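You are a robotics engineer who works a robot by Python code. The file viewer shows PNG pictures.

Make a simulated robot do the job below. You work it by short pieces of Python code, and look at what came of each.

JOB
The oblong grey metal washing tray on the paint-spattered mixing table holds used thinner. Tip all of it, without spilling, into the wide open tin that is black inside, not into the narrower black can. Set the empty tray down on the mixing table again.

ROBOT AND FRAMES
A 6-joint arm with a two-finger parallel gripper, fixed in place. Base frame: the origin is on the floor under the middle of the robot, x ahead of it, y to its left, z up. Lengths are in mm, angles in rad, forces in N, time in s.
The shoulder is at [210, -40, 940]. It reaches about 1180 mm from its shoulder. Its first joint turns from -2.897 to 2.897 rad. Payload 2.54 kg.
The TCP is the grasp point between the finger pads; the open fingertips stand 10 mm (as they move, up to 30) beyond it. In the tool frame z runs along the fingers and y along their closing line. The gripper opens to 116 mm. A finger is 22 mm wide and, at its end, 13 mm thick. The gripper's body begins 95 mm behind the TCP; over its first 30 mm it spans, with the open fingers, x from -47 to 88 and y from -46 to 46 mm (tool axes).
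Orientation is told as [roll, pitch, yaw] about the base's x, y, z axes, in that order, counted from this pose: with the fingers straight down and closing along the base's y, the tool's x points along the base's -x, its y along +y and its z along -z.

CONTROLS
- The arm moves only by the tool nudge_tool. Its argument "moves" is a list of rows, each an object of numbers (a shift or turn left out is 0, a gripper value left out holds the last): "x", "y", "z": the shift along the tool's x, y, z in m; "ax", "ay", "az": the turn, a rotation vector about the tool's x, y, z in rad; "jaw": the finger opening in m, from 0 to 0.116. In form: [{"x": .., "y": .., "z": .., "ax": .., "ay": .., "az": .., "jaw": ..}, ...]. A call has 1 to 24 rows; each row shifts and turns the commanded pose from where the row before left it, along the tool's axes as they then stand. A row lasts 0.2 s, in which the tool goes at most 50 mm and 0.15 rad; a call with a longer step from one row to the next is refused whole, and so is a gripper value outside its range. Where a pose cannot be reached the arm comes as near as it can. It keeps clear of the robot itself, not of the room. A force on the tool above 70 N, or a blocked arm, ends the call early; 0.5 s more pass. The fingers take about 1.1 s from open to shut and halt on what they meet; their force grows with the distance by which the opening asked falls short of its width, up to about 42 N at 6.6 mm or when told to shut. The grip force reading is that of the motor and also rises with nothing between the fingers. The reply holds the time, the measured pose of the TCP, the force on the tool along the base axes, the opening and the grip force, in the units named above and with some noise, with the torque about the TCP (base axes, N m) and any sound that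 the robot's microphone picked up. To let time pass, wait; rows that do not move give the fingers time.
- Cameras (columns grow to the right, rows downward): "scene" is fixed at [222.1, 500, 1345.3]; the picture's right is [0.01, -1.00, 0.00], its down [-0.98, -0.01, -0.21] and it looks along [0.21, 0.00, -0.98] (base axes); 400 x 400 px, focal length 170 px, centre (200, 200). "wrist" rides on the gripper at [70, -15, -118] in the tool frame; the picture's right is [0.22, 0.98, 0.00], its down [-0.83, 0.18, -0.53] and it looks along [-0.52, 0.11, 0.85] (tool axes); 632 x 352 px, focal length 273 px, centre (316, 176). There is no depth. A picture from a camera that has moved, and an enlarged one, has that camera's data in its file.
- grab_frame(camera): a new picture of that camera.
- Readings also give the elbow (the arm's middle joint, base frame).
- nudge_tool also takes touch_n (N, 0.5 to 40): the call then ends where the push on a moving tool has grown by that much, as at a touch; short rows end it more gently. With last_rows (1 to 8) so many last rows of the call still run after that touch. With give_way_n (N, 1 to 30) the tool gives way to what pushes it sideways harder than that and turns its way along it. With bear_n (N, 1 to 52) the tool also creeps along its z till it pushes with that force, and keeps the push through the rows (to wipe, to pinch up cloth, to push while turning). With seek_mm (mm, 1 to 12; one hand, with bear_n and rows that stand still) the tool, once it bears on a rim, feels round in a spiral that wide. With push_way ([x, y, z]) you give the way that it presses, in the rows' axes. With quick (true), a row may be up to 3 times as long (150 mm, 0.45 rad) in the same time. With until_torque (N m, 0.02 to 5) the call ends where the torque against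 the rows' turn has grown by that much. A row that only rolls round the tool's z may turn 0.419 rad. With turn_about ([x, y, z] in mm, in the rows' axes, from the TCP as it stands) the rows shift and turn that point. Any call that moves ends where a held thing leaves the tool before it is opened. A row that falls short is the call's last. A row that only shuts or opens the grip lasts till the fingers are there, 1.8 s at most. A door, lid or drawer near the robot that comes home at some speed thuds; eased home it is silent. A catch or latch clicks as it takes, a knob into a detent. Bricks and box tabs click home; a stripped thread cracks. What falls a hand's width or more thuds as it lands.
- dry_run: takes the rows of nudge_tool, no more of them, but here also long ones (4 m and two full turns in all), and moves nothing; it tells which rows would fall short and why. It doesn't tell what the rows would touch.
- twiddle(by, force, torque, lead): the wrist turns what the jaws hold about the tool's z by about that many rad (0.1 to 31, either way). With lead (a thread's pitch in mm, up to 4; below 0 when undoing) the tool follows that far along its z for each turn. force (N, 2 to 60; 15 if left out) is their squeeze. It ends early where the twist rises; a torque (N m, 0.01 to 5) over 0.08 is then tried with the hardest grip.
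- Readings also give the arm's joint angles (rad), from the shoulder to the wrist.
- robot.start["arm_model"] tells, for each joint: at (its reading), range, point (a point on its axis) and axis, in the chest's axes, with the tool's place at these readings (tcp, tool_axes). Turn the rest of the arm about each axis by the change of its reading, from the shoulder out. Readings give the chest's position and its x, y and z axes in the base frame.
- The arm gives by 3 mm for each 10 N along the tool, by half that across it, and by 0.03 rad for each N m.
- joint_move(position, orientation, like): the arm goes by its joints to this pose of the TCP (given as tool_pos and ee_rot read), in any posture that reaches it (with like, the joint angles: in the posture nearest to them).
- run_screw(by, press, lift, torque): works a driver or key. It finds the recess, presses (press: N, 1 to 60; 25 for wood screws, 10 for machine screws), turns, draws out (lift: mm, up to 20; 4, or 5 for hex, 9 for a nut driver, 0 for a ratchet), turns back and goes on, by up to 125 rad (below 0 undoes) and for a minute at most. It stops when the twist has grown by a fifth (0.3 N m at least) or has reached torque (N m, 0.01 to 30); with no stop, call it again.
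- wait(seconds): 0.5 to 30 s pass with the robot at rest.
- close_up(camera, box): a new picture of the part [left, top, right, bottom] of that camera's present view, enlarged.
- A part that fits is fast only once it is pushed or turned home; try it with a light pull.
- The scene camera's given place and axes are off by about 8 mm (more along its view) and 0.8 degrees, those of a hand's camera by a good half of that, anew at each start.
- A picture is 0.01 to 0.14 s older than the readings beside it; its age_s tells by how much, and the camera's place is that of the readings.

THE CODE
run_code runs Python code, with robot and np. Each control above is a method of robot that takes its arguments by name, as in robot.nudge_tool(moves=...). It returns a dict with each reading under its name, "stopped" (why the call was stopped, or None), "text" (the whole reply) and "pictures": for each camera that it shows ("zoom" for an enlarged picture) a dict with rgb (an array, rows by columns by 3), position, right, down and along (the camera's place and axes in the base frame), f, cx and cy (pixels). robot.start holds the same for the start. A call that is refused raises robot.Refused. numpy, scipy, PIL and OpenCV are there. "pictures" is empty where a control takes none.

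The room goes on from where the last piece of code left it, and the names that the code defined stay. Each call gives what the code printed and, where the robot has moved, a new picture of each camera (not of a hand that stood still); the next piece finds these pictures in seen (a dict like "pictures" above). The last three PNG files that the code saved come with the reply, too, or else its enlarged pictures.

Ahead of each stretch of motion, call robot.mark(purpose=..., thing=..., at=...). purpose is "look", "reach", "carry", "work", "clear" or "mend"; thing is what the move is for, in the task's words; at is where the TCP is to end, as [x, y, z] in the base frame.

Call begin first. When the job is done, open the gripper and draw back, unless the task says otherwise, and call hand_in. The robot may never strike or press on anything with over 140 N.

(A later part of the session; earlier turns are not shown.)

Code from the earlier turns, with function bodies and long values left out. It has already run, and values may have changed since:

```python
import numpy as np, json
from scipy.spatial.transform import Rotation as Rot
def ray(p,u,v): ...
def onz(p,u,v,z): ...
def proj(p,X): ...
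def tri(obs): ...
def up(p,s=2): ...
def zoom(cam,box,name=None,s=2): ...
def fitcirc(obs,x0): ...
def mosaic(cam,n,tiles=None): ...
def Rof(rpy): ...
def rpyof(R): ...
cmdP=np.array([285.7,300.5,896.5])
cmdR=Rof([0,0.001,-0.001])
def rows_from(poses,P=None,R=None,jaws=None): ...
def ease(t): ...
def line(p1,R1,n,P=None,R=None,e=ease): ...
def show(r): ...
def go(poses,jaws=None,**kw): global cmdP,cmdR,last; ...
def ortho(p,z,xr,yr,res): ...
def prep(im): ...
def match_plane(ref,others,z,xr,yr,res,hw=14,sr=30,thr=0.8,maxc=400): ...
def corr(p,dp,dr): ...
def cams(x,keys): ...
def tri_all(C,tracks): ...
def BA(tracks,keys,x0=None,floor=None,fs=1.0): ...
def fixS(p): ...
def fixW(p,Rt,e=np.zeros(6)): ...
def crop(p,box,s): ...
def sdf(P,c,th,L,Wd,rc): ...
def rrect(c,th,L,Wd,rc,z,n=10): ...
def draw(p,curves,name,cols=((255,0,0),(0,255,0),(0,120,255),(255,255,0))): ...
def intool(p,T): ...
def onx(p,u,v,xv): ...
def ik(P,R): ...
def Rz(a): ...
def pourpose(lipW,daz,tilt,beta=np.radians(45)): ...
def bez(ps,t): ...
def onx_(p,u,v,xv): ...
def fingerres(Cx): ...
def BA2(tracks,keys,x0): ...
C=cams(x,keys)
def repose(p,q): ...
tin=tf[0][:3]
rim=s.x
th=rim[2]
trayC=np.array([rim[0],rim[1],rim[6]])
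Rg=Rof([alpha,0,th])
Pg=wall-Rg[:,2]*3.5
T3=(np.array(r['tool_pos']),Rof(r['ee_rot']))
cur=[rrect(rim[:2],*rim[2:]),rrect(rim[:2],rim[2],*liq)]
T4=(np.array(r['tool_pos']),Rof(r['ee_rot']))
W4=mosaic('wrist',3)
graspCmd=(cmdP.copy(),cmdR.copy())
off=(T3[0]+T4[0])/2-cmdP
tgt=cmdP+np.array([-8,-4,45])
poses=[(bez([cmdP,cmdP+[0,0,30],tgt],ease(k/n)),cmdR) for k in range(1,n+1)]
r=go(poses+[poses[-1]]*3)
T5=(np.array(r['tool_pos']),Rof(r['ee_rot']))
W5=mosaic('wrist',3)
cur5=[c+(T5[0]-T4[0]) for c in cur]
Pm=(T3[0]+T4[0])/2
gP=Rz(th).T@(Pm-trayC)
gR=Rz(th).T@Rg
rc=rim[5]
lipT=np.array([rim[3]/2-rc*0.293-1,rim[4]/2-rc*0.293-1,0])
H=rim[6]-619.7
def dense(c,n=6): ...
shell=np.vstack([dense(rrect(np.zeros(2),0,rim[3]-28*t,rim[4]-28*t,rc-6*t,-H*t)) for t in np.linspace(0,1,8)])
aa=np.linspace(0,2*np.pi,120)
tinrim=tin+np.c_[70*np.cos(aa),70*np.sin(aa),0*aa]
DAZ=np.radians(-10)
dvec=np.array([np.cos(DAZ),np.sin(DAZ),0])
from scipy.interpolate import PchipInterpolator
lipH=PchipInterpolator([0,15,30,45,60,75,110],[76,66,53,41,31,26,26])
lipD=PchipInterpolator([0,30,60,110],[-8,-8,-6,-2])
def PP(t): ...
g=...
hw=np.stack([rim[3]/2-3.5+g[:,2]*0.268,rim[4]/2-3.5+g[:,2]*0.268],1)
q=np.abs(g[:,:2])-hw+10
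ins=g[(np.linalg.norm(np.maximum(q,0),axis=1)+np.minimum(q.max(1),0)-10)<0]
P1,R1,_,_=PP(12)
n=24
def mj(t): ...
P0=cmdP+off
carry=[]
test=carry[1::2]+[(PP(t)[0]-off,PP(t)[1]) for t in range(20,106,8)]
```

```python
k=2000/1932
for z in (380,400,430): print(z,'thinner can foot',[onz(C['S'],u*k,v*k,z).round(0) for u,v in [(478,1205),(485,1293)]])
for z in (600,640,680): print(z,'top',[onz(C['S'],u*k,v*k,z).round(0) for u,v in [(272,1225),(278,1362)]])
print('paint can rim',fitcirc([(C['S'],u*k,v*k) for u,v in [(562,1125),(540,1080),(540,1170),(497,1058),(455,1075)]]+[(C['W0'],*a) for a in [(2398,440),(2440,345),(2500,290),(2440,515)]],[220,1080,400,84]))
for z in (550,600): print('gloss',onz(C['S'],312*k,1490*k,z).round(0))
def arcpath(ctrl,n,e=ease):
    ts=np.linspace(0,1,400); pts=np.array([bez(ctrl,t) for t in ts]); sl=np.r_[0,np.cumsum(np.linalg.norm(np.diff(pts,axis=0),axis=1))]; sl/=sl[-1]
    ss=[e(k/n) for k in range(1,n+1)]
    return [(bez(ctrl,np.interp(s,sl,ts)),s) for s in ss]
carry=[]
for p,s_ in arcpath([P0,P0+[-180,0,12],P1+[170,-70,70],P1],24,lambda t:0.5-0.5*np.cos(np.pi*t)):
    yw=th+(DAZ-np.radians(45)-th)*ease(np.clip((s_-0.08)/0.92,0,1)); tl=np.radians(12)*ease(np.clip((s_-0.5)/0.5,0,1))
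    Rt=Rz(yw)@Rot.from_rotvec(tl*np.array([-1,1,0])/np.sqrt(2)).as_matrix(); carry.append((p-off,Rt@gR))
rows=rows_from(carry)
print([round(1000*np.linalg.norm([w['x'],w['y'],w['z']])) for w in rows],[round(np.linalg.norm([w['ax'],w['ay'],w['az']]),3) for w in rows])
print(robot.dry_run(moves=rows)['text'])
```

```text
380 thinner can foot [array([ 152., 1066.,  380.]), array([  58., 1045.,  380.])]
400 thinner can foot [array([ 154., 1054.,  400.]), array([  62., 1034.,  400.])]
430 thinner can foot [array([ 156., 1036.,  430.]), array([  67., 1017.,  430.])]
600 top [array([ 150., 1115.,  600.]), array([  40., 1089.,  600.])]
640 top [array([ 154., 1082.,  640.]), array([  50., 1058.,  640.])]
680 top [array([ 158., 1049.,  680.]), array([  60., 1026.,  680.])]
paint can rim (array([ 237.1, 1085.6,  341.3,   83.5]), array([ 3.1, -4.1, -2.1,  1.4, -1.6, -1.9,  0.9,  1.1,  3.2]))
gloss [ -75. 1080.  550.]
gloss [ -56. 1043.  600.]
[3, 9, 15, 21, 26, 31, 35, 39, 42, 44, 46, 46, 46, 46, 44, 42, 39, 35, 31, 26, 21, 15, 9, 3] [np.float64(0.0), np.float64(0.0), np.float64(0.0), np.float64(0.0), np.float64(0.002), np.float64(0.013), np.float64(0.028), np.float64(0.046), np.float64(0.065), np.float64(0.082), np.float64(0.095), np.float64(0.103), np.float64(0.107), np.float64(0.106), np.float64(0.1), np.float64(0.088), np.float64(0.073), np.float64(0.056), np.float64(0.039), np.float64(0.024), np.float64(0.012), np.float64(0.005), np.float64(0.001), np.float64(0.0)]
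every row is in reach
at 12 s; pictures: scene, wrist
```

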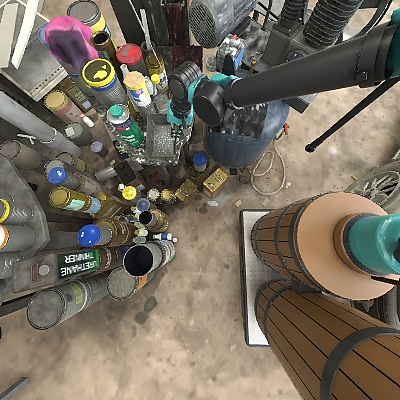

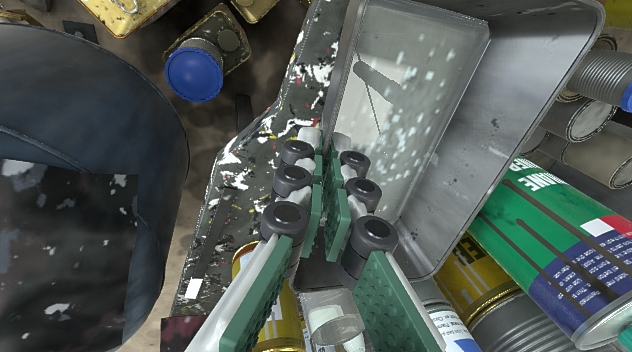

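```python
robot.mark(purpose='carry',thing='grey metal washing tray',at=[float(v) for v in P1])
r=go(carry); print(r['text']); print('want',P1.round(1),rpyof(R1).round(3))
def look(r,name,n=3):
    T=(np.array(r['tool_pos']),Rof(r['ee_rot']))
    Wm=mosaic('wrist',n); Rt=T[1]@gR.T; Ct=T[0]-Rt@gP
    rimW=Ct+rrect(np.zeros(2),0,*rim[3:6],0)@Rt.T; tr=tin+np.c_[66.8*np.cos(aa),66.8*np.sin(aa),0*aa]
    lip=Ct+Rt@lipT; print('lip rel tin',(lip-tin).round(1),'tilt',np.degrees(np.arccos(Rt[2,2])).round(1))
    drop=np.array([lip,[lip[0],lip[1],tin[2]]])
    draw(fixW(Wm,T[1]),[rimW,tr,drop],name+'w.png')
    Sz=fixS(zoom('scene',[100,225,190,315])); draw(Sz,[rimW,tr,drop],name+'s.png')
    return T,Wm,Sz
T6,W6,S6=look(r,'p6')
```

```text
{'stopped': None, 'clock': 17.8, 'tool_pos': [-38.1, 801.9, 628.7], 'ee_rot': [0.111, 0.149, -0.972], 'contact_force': [-0.6, 0.4, -1.8], 'wrist_torque': [-0.05, 0.08, -0.01], 'width': 3.2, 'finger_force': 38.9, 'joint angles': [-1.874, 1.194, 0.0, 2.197, -0.066, 1.395, 2.861]}
clock: 17.8
tool_pos: [-38.1, 801.9, 628.7]
ee_rot: [0.111, 0.149, -0.972]
contact_force: [-0.6, 0.4, -1.8]
wrist_torque: [-0.05, 0.08, -0.01]
width: 3.2
finger_force: 38.9
joint angles: [-1.874, 1.194, 0.0, 2.197, -0.066, 1.395, 2.861]
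elbow: [86.6, 357.8, 1104.3]
joints allow a turn about the tool's z of: [0.0, -5.76]
chest position: [210.1, 1.5, 939.7]
chest axes: [[1.0, 0.0, -0.0002], [0.0, 1.0, -0.0024], [0.0002, 0.0024, 1.0]]
want [-38.5 802.8 628.1] [ 0.111  0.148 -0.971]
lip rel tin [-7.5  0.4 68.7] tilt 12.1
at 18 s; pictures: scene, wrist, p6w.png, p6s.png
```

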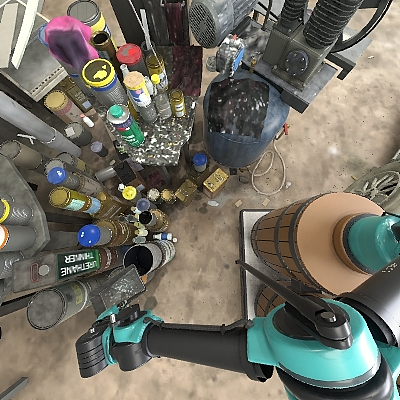

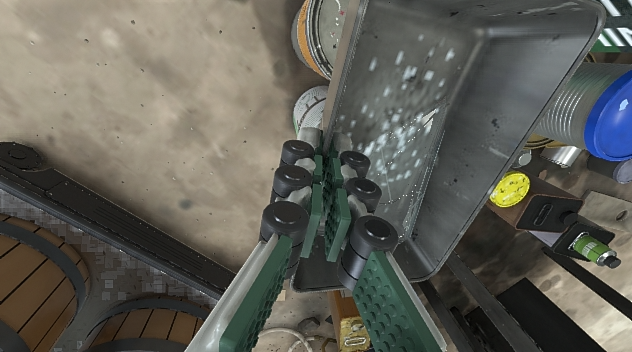

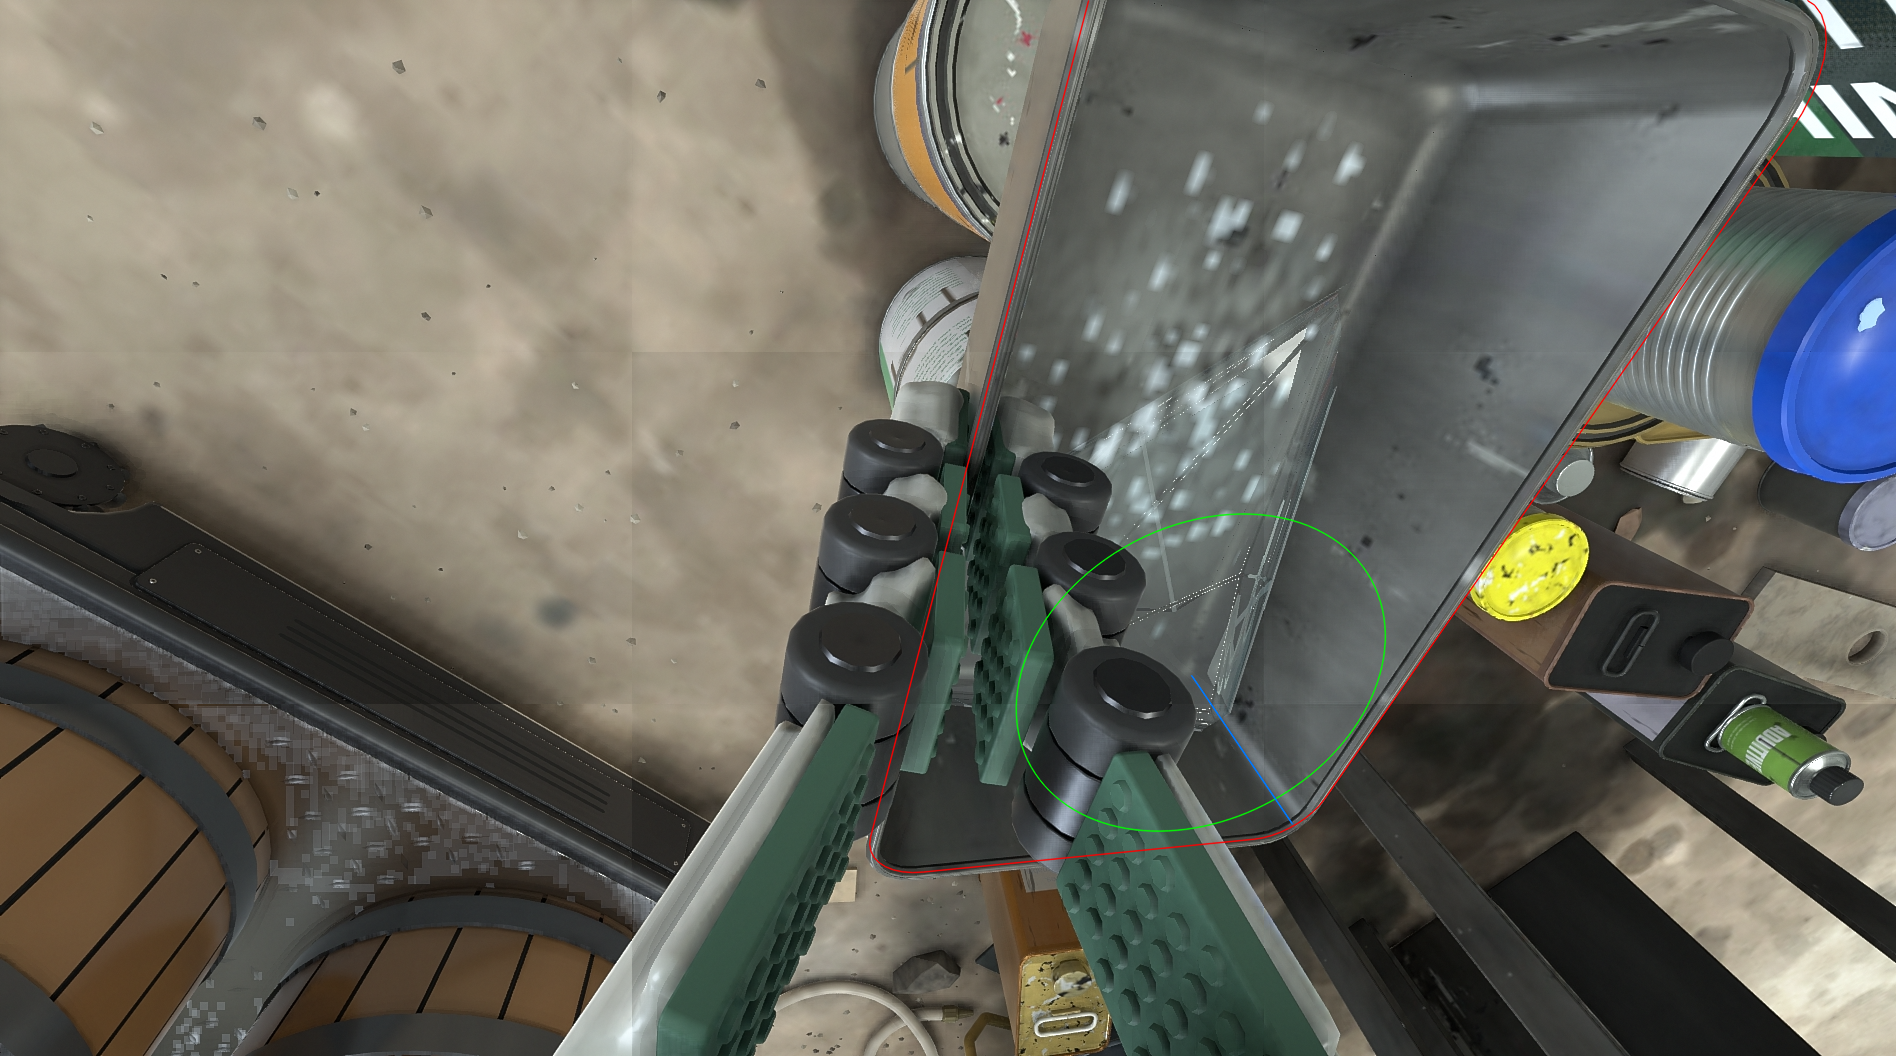

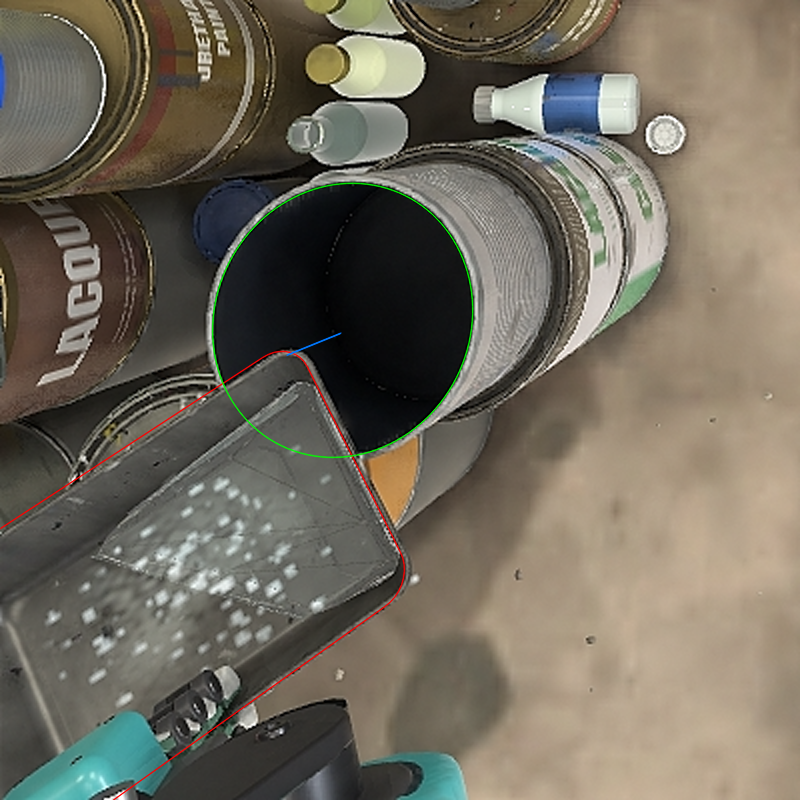

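```python
prof=PchipInterpolator([0,1,4,8,12,18,24],[12,12.6,19,28,33,38.5,42])
poses=[(PP(float(prof(k)))[0]-off,PP(float(prof(k)))[1]) for k in range(1,25)]
robot.mark(purpose='work',thing='tip the thinner from the tray into the wide open tin',at=[float(v) for v in PP(42)[0]])
r=go(poses); print(r['text'])
Sq=fixS(zoom('scene',[110,230,180,300],'p7q.png'))
T7,W7,S7=look(r,'p7')
```

```text
{'stopped': None, 'clock': 22.8, 'tool_pos': [-2.3, 795.7, 672.8], 'ee_rot': [-0.307, 0.493, -1.109], 'contact_force': [0.6, 0.6, -0.9], 'wrist_torque': [-0.03, 0.03, -0.02], 'width': 3.2, 'finger_force': 39.2, 'joint angles': [-1.696, 1.066, 0.0, 2.337, 0.475, 1.236, 2.644]}
clock: 22.8
tool_pos: [-2.3, 795.7, 672.8]
ee_rot: [-0.307, 0.493, -1.109]
contact_force: [0.6, 0.6, -0.9]
wrist_torque: [-0.03, 0.03, -0.02]
width: 3.2
finger_force: 39.2
joint angles: [-1.696, 1.066, 0.0, 2.337, 0.475, 1.236, 2.644]
elbow: [162.3, 347.8, 1155.7]
joints allow a turn about the tool's z of: [0.349, -5.585]
chest position: [210.2, 1.5, 939.6]
chest axes: [[1.0, 0.0, -0.0003], [0.0, 1.0, -0.0023], [0.0003, 0.0023, 1.0]]
lip rel tin [-7.4  0.3 44.6] tilt 42.0
at 25 s; pictures: scene, wrist, p7q.png, p7w.png, p7s.png
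```

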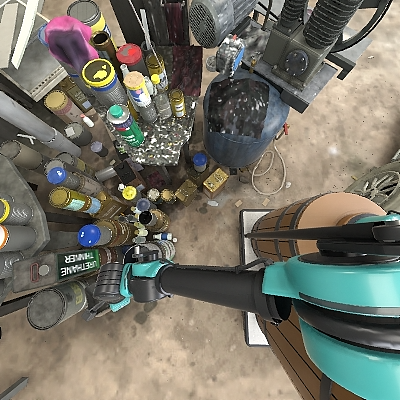

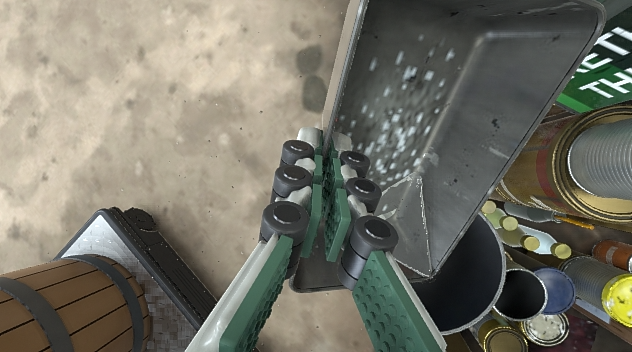

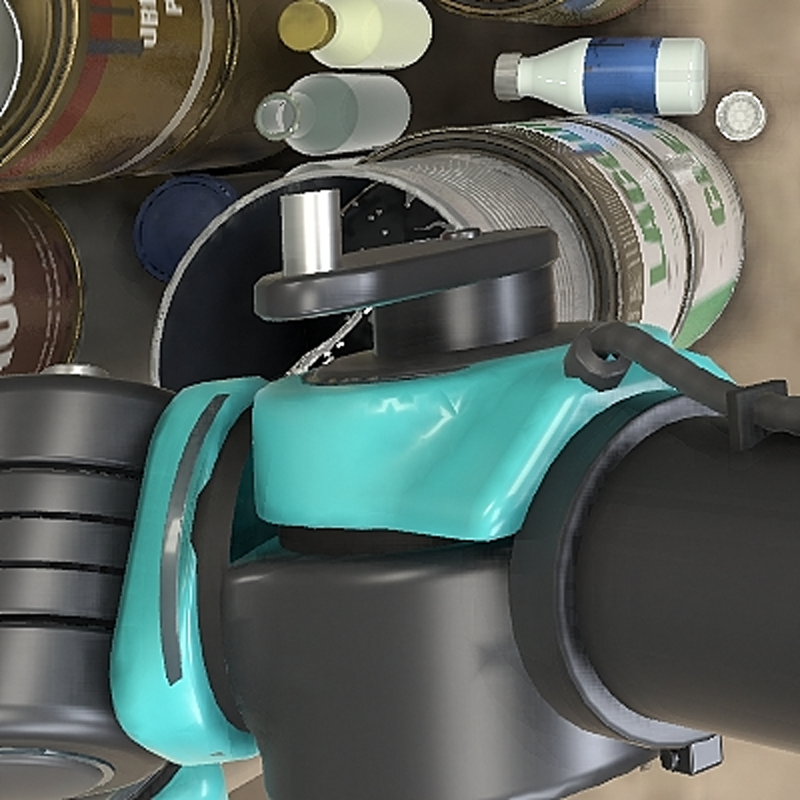

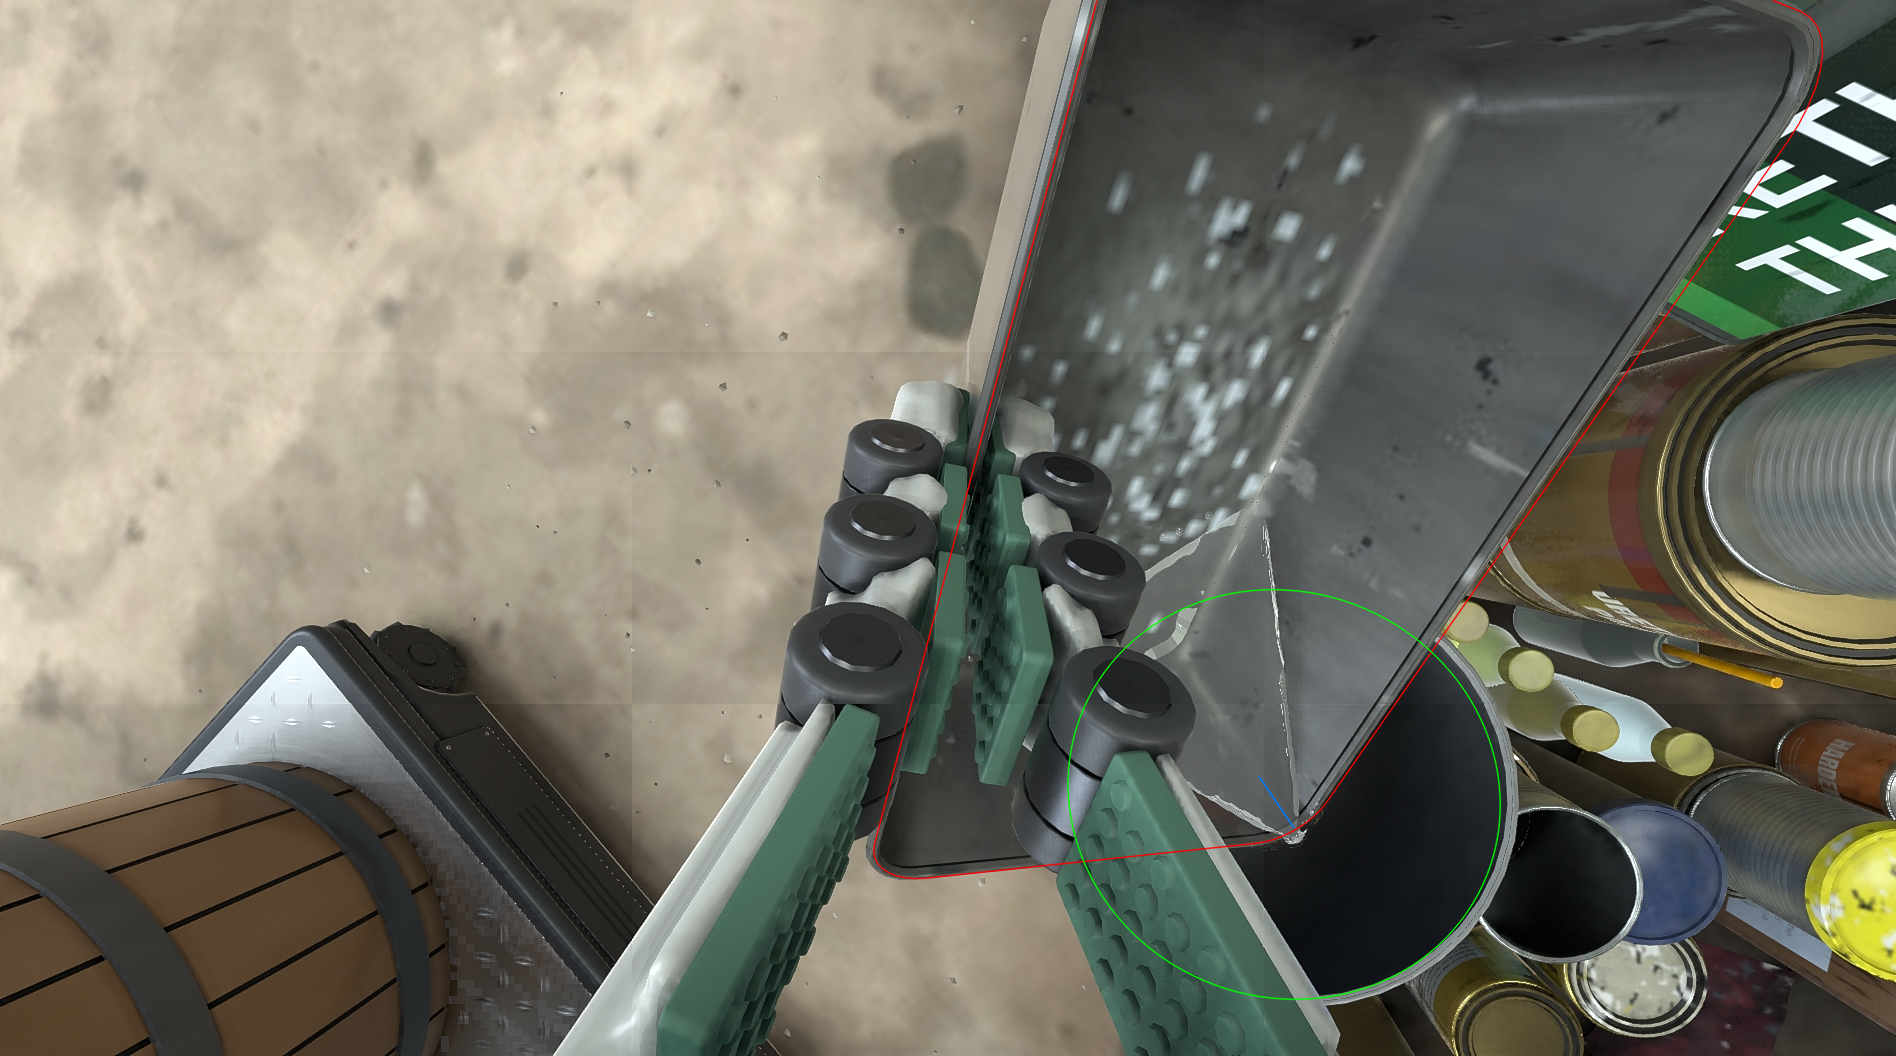

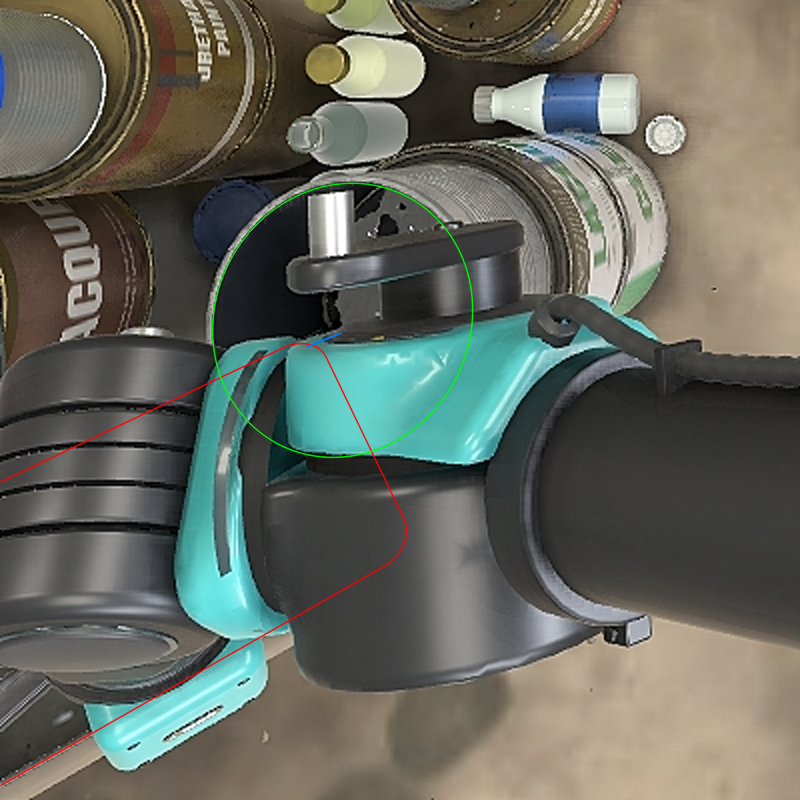

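```python
prof=PchipInterpolator([0,1,6,12,17,21,23,24],[42,42.5,47.5,56.5,70,88,96,98])
poses=[(PP(float(prof(k)))[0]-off,PP(float(prof(k)))[1]) for k in range(1,25)]
print(robot.dry_run(moves=rows_from(poses))['text'])
robot.mark(purpose='work',thing='tip the thinner from the tray into the wide open tin',at=[float(v) for v in PP(98)[0]])
r=go(poses)
Wq=zoom('wrist',[350,200,560,352],'p8q.png')
r=robot.wait(seconds=2.5); print(r['text'])
T8,W8,S8=look(r,'p8')
```

```text
every row is in reach
{'stopped': None, 'clock': 34.4, 'tool_pos': [134.4, 773.7, 702.2], 'ee_rot': [-1.511, 0.778, -1.889], 'contact_force': [1.1, -1.4, -0.6], 'wrist_torque': [-0.05, -0.05, -0.02], 'width': 3.2, 'finger_force': 39.1, 'joint angles': [-1.365, 1.325, 0.0, 2.583, 1.529, 1.419, 2.367]}
clock: 36.9
tool_pos: [134.4, 773.7, 702.2]
ee_rot: [-1.511, 0.778, -1.887]
contact_force: [-0.1, -0.6, -1.0]
mean force: [0.27, 0.01, -0.85]
wrist_torque: [-0.05, -0.04, 0.01]
width: 3.2
finger_force: 38.5
joint angles: [-1.365, 1.323, 0.0, 2.583, 1.527, 1.417, 2.367]
elbow: [296.0, 382.2, 1046.9]
chest position: [210.4, 1.4, 939.6]
chest axes: [[1.0, 0.0, -0.0006], [0.0, 1.0, -0.0023], [0.0006, 0.0023, 1.0]]
lip rel tin [-1.6  2.1 28.3] tilt 98.1
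at 37 s; pictures: scene, wrist, p8q.png, p8w.png, p8s.png
```

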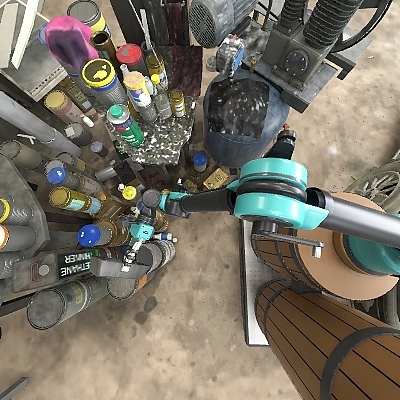

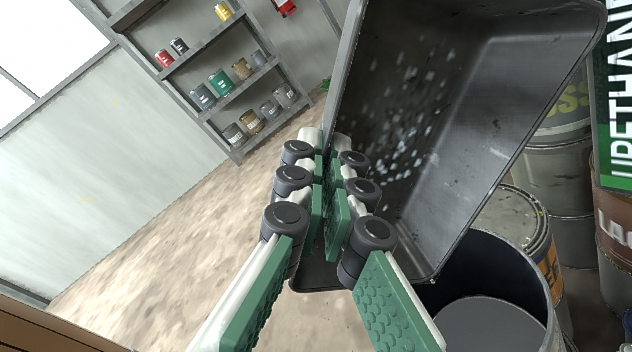

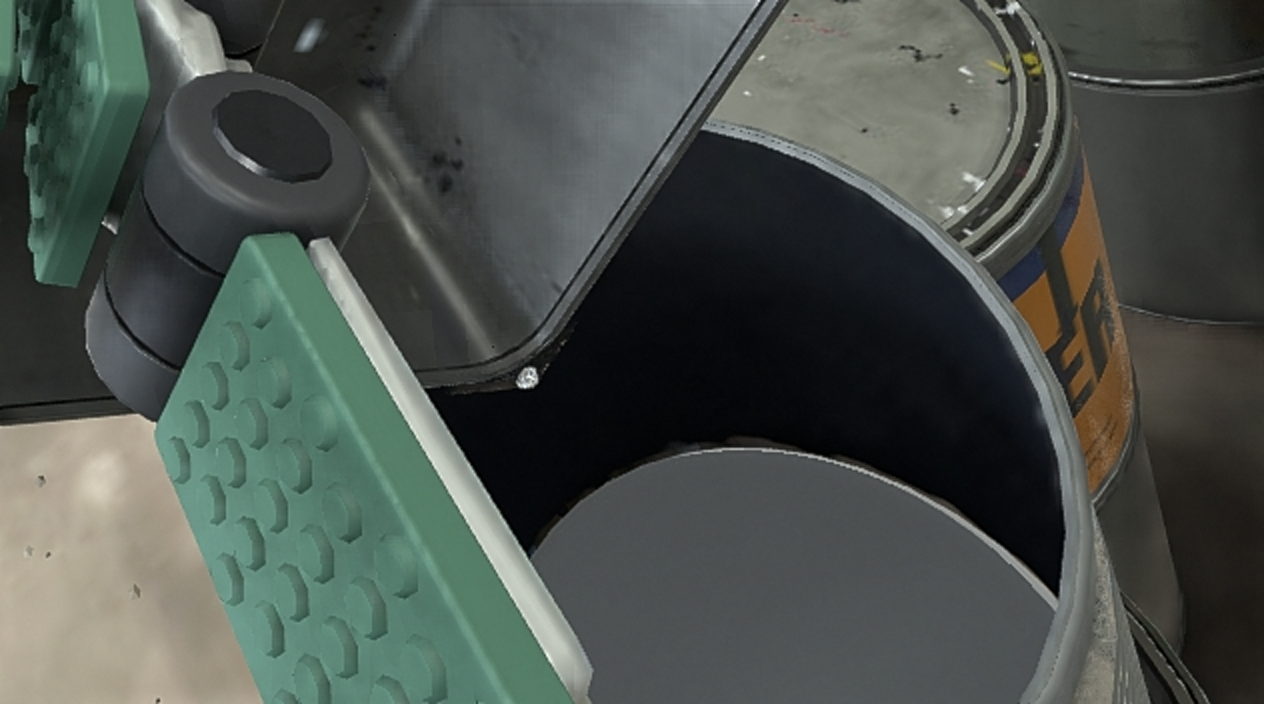

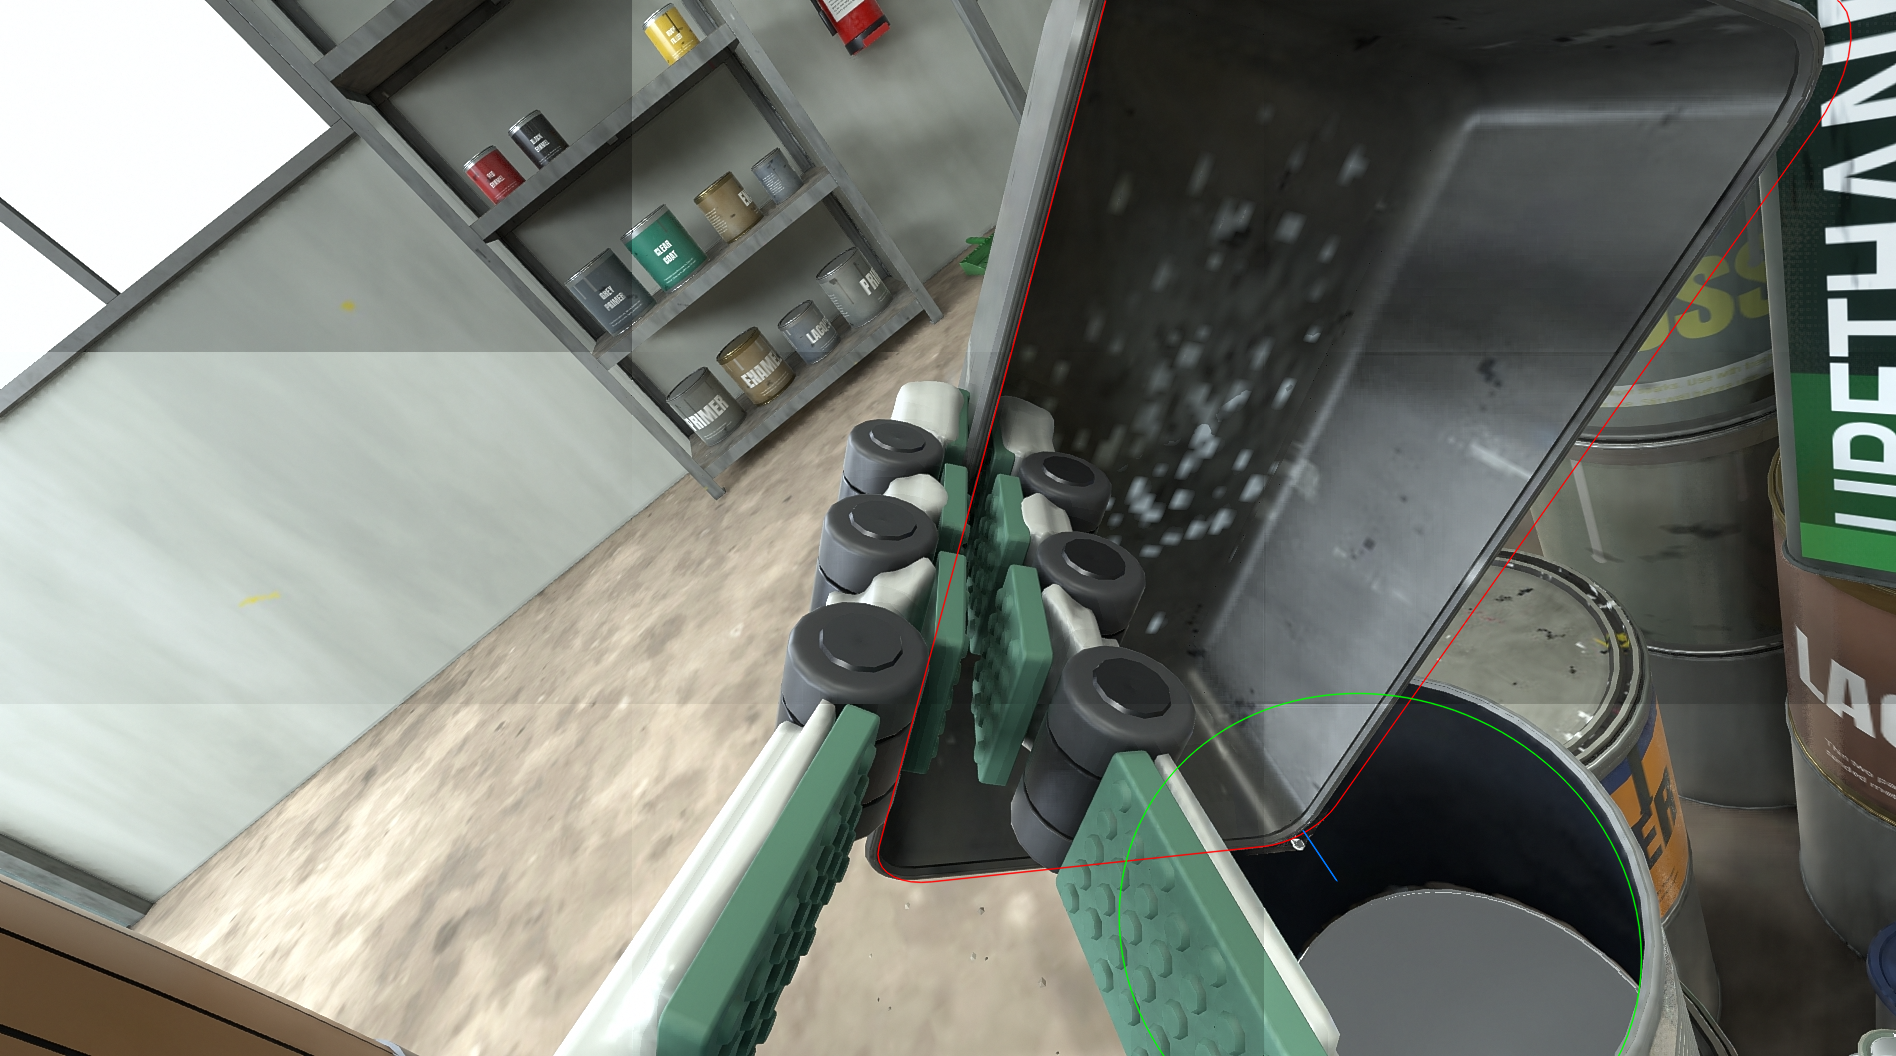

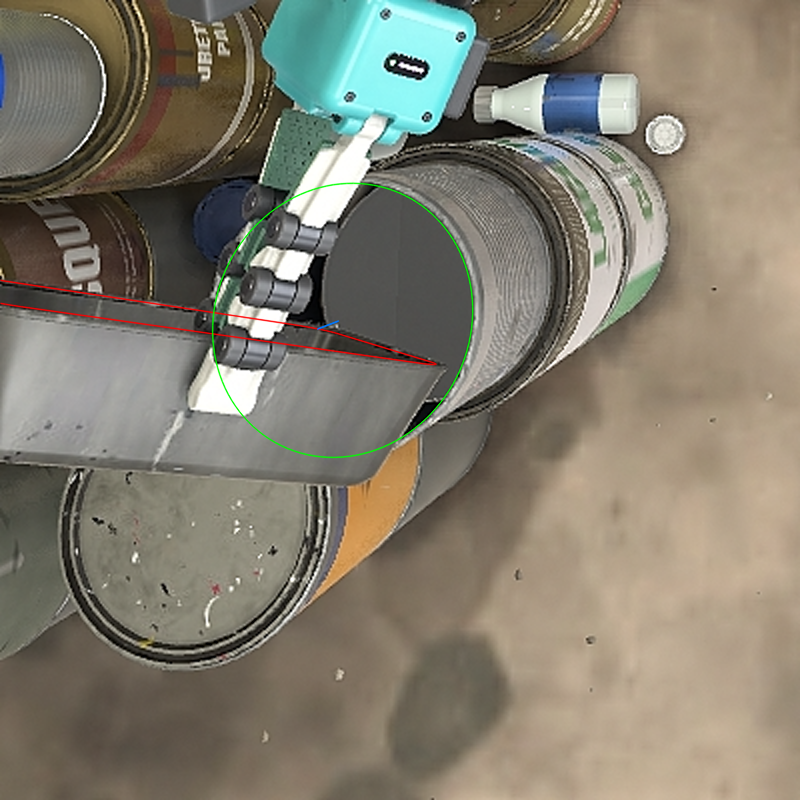

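```python
n=12; poses=[]
for k in range(1,n+1):
    s_=ease(k/n); t=98+(38-98)*s_
    P,R,Ct,Rt=pourpose(tin+dvec*(-2+22*s_)+[0,0,26+42*s_],DAZ,np.radians(t)); poses.append((P-off,R))
PA,RA=poses[-1]
PB=graspCmd[0]+np.array([-2,-1,16]); back=[]
for p,s_ in arcpath([PA,PA+[170,-70,45],PB+[-70,0,55],PB],24,lambda t:0.5-0.5*np.cos(np.pi*t)):
    yw=(DAZ-np.radians(45))+(th-DAZ+np.radians(45))*ease(np.clip(s_/0.85,0,1)); tl=np.radians(38)*(1-np.sin(np.pi/2*np.clip(s_/0.65,0,1)))
    Rt=Rz(yw)@Rot.from_rotvec(tl*np.array([-1,1,0])/np.sqrt(2)).as_matrix(); back.append((p,Rt@gR))
for p,R in poses[2::3]+back:
    Rt=R@gR.T; pts=p+off-Rt@gP+shell@Rt.T
    print((p+off).round(0),'low',pts[:,2].min().round(0),'xmax',pts[:,0].max().round(0),'green',(np.hypot(pts[:,0]-671,pts[:,1]-819).min()-42).round(0),'tin',np.linalg.norm(pts[:,None]-tinrim[None],axis=2).min().round(0))
r1=rows_from(poses); r2=rows_from(back,PA,RA)
mt=max(1000*np.linalg.norm([w['x'],w['y'],w['z']]) for w in r1+r2); mr=max(np.linalg.norm([w['ax'],w['ay'],w['az']]) for w in r1+r2); print(mt,mr)
d=robot.dry_run(moves=rows_from(poses[1::2]+back[1::2]))['text']; print(d)
assert mt<49.9 and mr<0.149 and 'every row' in d
robot.mark(purpose='work',thing='right the drained tray over the wide open tin',at=[float(v) for v in PA+off])
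r=go(poses)
if r['stopped'] is None:
    robot.mark(purpose='carry',thing='empty tray back to the mixing table',at=[float(v) for v in graspCmd[0]+off])
    r=go(back)
    T9=(np.array(r['tool_pos']),Rof(r['ee_rot'])); W9=mosaic('wrist',3); draw(fixW(W9,T9[1]),cur,'W9d.png')
    Sz=fixS(zoom('scene',[120,95,200,175])); draw(Sz,cur,'S9.png')
```

```text
[113. 776. 708.] low 558.0 xmax 137.0 green 501.0 tin 50.0
[ 69. 784. 713.] low 568.0 xmax 125.0 green 504.0 tin 48.0
[ 31. 791. 699.] low 563.0 xmax 133.0 green 497.0 tin 52.0
[ 18. 793. 688.] low 562.0 xmax 137.0 green 493.0 tin 53.0
[ 21. 792. 689.] low 563.0 xmax 140.0 green 490.0 tin 55.0
[ 28. 789. 691.] low 567.0 xmax 149.0 green 481.0 tin 61.0
[ 41. 784. 694.] low 572.0 xmax 165.0 green 466.0 tin 68.0
[ 58. 777. 698.] low 580.0 xmax 186.0 green 445.0 tin 66.0
[ 80. 769. 702.] low 589.0 xmax 212.0 green 419.0 tin 63.0
[106. 760. 706.] low 599.0 xmax 243.0 green 390.0 tin 76.0
[136. 749. 711.] low 611.0 xmax 277.0 green 356.0 tin 100.0
[170. 738. 715.] low 623.0 xmax 313.0 green 321.0 tin 121.0
[206. 726. 719.] low 636.0 xmax 350.0 green 284.0 tin 137.0
[245. 714. 722.] low 647.0 xmax 387.0 green 248.0 tin 143.0
[285. 702. 724.] low 657.0 xmax 422.0 green 213.0 tin 150.0
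[326. 690. 726.] low 665.0 xmax 456.0 green 180.0 tin 165.0
[367. 678. 727.] low 670.0 xmax 488.0 green 148.0 tin 187.0
[407. 666. 728.] low 672.0 xmax 520.0 green 118.0 tin 211.0
[446. 656. 727.] low 671.0 xmax 552.0 green 90.0 tin 236.0
[483. 646. 725.] low 669.0 xmax 584.0 green 65.0 tin 262.0
[518. 638. 723.] low 667.0 xmax 618.0 green 44.0 tin 289.0
[549. 630. 719.] low 663.0 xmax 649.0 green 32.0 tin 315.0
[576. 625. 714.] low 658.0 xmax 676.0 green 28.0 tin 338.0
[599. 620. 709.] low 653.0 xmax 699.0 green 32.0 tin 358.0
[617. 617. 703.] low 647.0 xmax 716.0 green 35.0 tin 373.0
[629. 616. 698.] low 642.0 xmax 729.0 green 37.0 tin 383.0
[636. 615. 693.] low 637.0 xmax 736.0 green 38.0 tin 388.0
[639. 615. 692.] low 636.0 xmax 738.0 green 38.0 tin 390.0
42.72670674328532 0.12968765969680152
every row is in reach
{'stopped': None, 'clock': 39.6, 'tool_pos': [19.2, 793.2, 689.7], 'ee_rot': [-0.243, 0.452, -1.073], 'contact_force': [0.4, -0.7, -1.5], 'wrist_torque': [-0.04, 0.05, -0.03], 'width': 3.2, 'finger_force': 39.0, 'joint angles': [-1.688, 1.025, 0.0, 2.307, 0.412, 1.257, 2.637]}
{'stopped': None, 'clock': 45.1, 'tool_pos': [639.9, 617.0, 692.6], 'ee_rot': [0.262, -0.005, 0.042], 'contact_force': [-0.4, -0.2, -1.2], 'wrist_torque': [-0.02, 0.0, 0.0], 'width': 3.2, 'finger_force': 38.4, 'joint angles': [-0.942, 0.916, 0.0, 2.36, 0.162, 1.361, 0.881]}
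at 45 s; pictures: scene, wrist, W9d.png, S9.png
```

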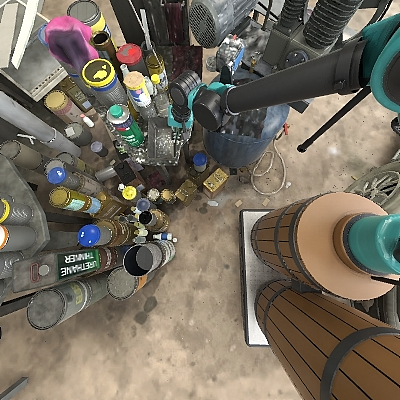

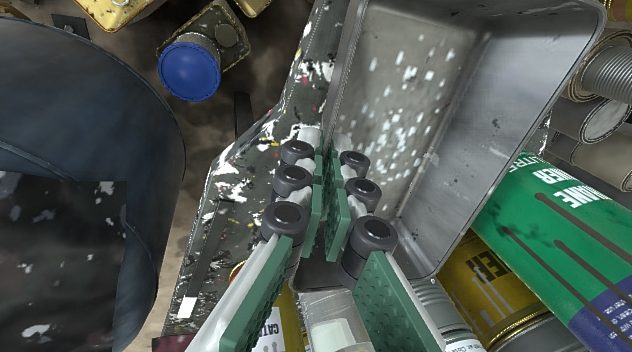

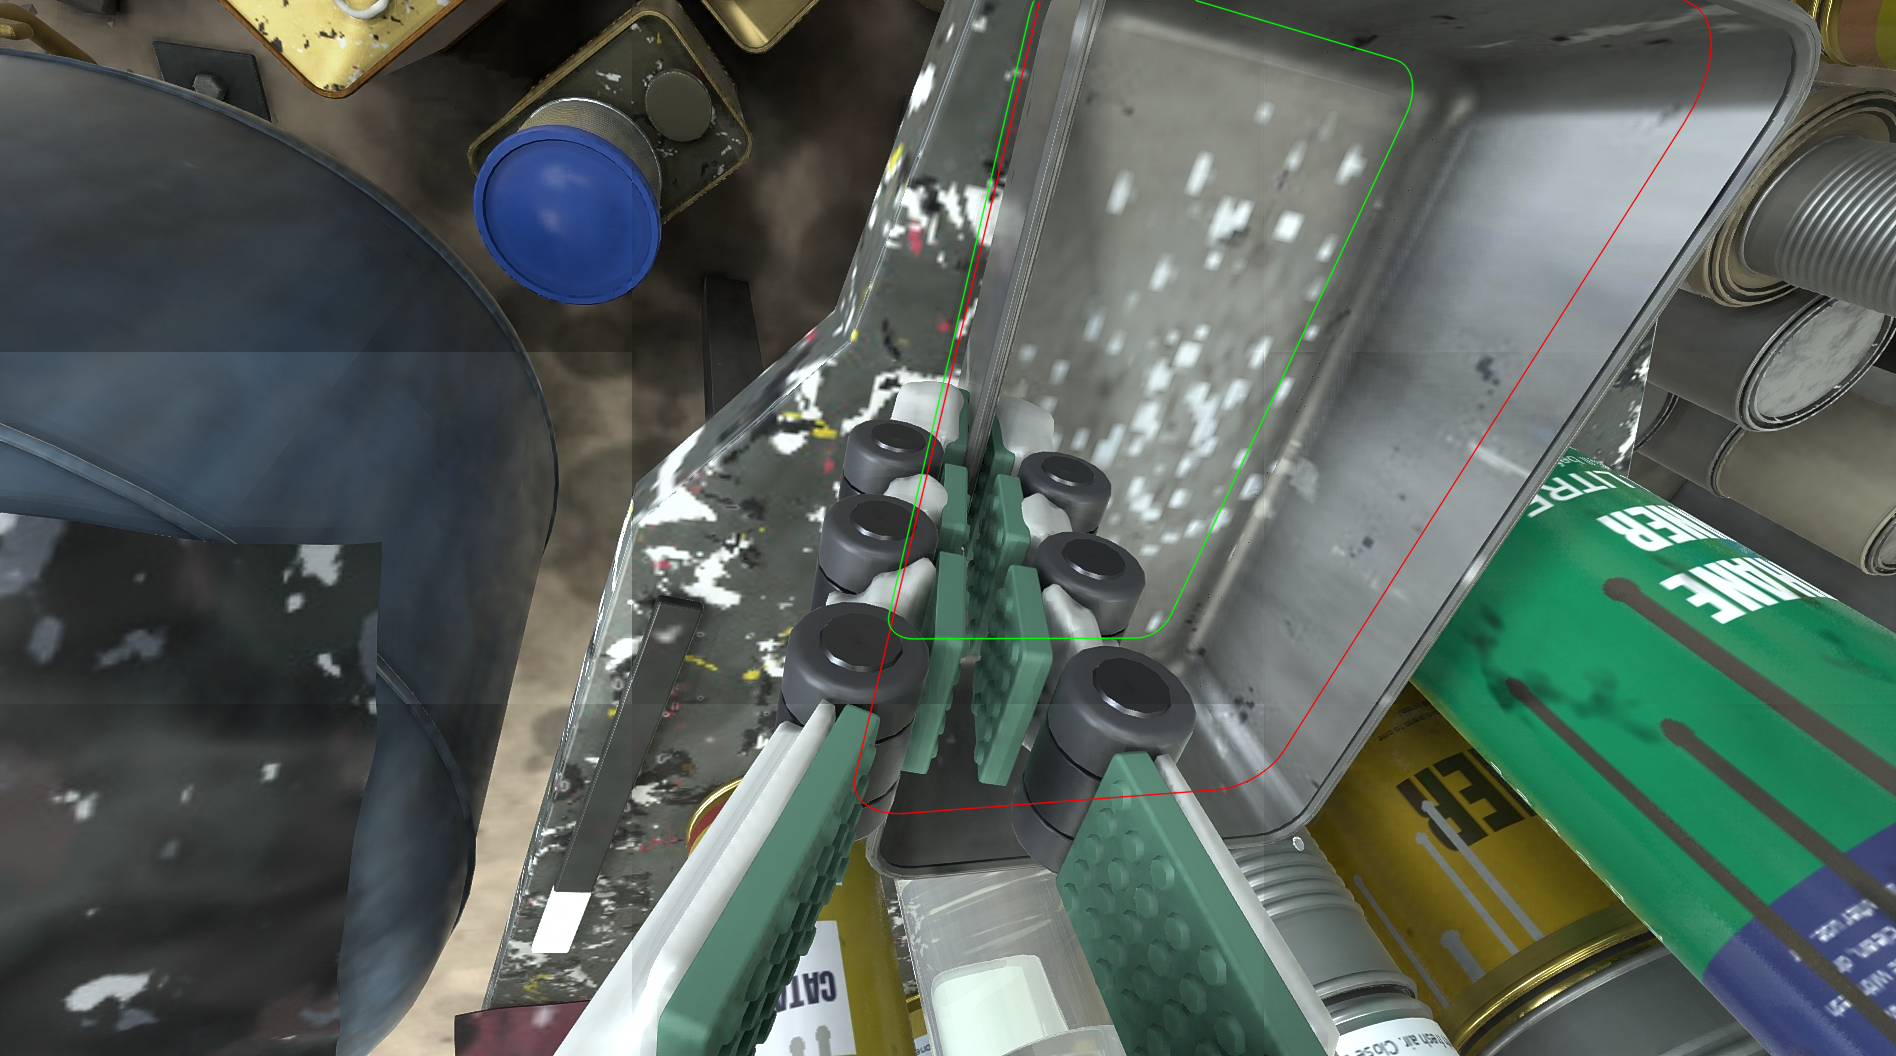

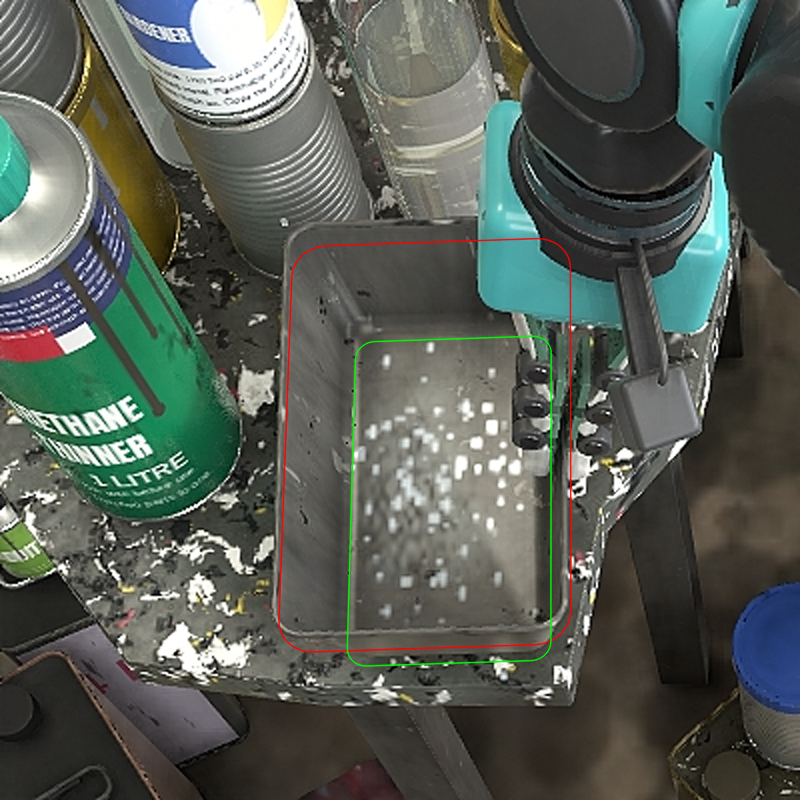

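```python
robot.mark(purpose='carry',thing='empty tray back to the mixing table',at=[float(v) for v in Pm])
c0_=cmdP.copy()
poses=[(c0_+[0,0,-d],cmdR) for d in (3,7,11,13.5,15.5,17,18,19)]
r=go(poses,touch_n=2.5); print(r['text'])
```

```text
clock: 47.0
tool_pos: [639.4, 616.2, 677.3]
ee_rot: [0.261, -0.003, 0.043]
contact_force: [-0.5, 0.1, 0.6]
wrist_torque: [-0.06, 0.05, 0.02]
width: 3.2
finger_force: 38.9
joint angles: [-0.942, 0.941, 0.0, 2.384, 0.164, 1.363, 0.881]
elbow: [424.0, 250.3, 1201.6]
joints allow a turn about the tool's z of: [2.094, -3.84]
chest position: [209.8, 0.7, 940.2]
chest axes: [[1.0, 0.0, -0.0008], [0.0, 1.0, -0.0017], [0.0008, 0.0017, 1.0]]
stopped in row 7: the force on the tool changed by as much as was asked; the commanded pose now lies on the row's line, as far along as the tool got
{'stopped': "stopped in row 7: the force on the tool changed by as much as was asked; the commanded pose now lies on the row's line, as far along as the tool got", 'clock': 47.0, 'tool_pos': [639.4, 616.2, 677.3], 'ee_rot': [0.261, -0.003, 0.043], 'contact_force': [-0.5, 0.1, 0.6], 'wrist_torque': [-0.06, 0.05, 0.02], 'width': 3.2, 'finger_force': 38.9, 'joint angles': [-0.942, 0.941, 0.0, 2.384, 0.164, 1.363, 0.881]}
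clock: 47.0
tool_pos: [639.4, 616.2, 677.3]
ee_rot: [0.261, -0.003, 0.043]
contact_force: [-0.5, 0.1, 0.6]
wrist_torque: [-0.06, 0.05, 0.02]
width: 3.2
finger_force: 38.9
joint angles: [-0.942, 0.941, 0.0, 2.384, 0.164, 1.363, 0.881]
elbow: [424.0, 250.3, 1201.6]
joints allow a turn about the tool's z of: [2.094, -3.84]
chest position: [209.8, 0.7, 940.2]
chest axes: [[1.0, 0.0, -0.0008], [0.0, 1.0, -0.0017], [0.0008, 0.0017, 1.0]]
stopped in row 7: the force on the tool changed by as much as was asked; the commanded pose now lies on the row's line, as far along as the tool got
at 47 s; pictures: scene, wrist
```

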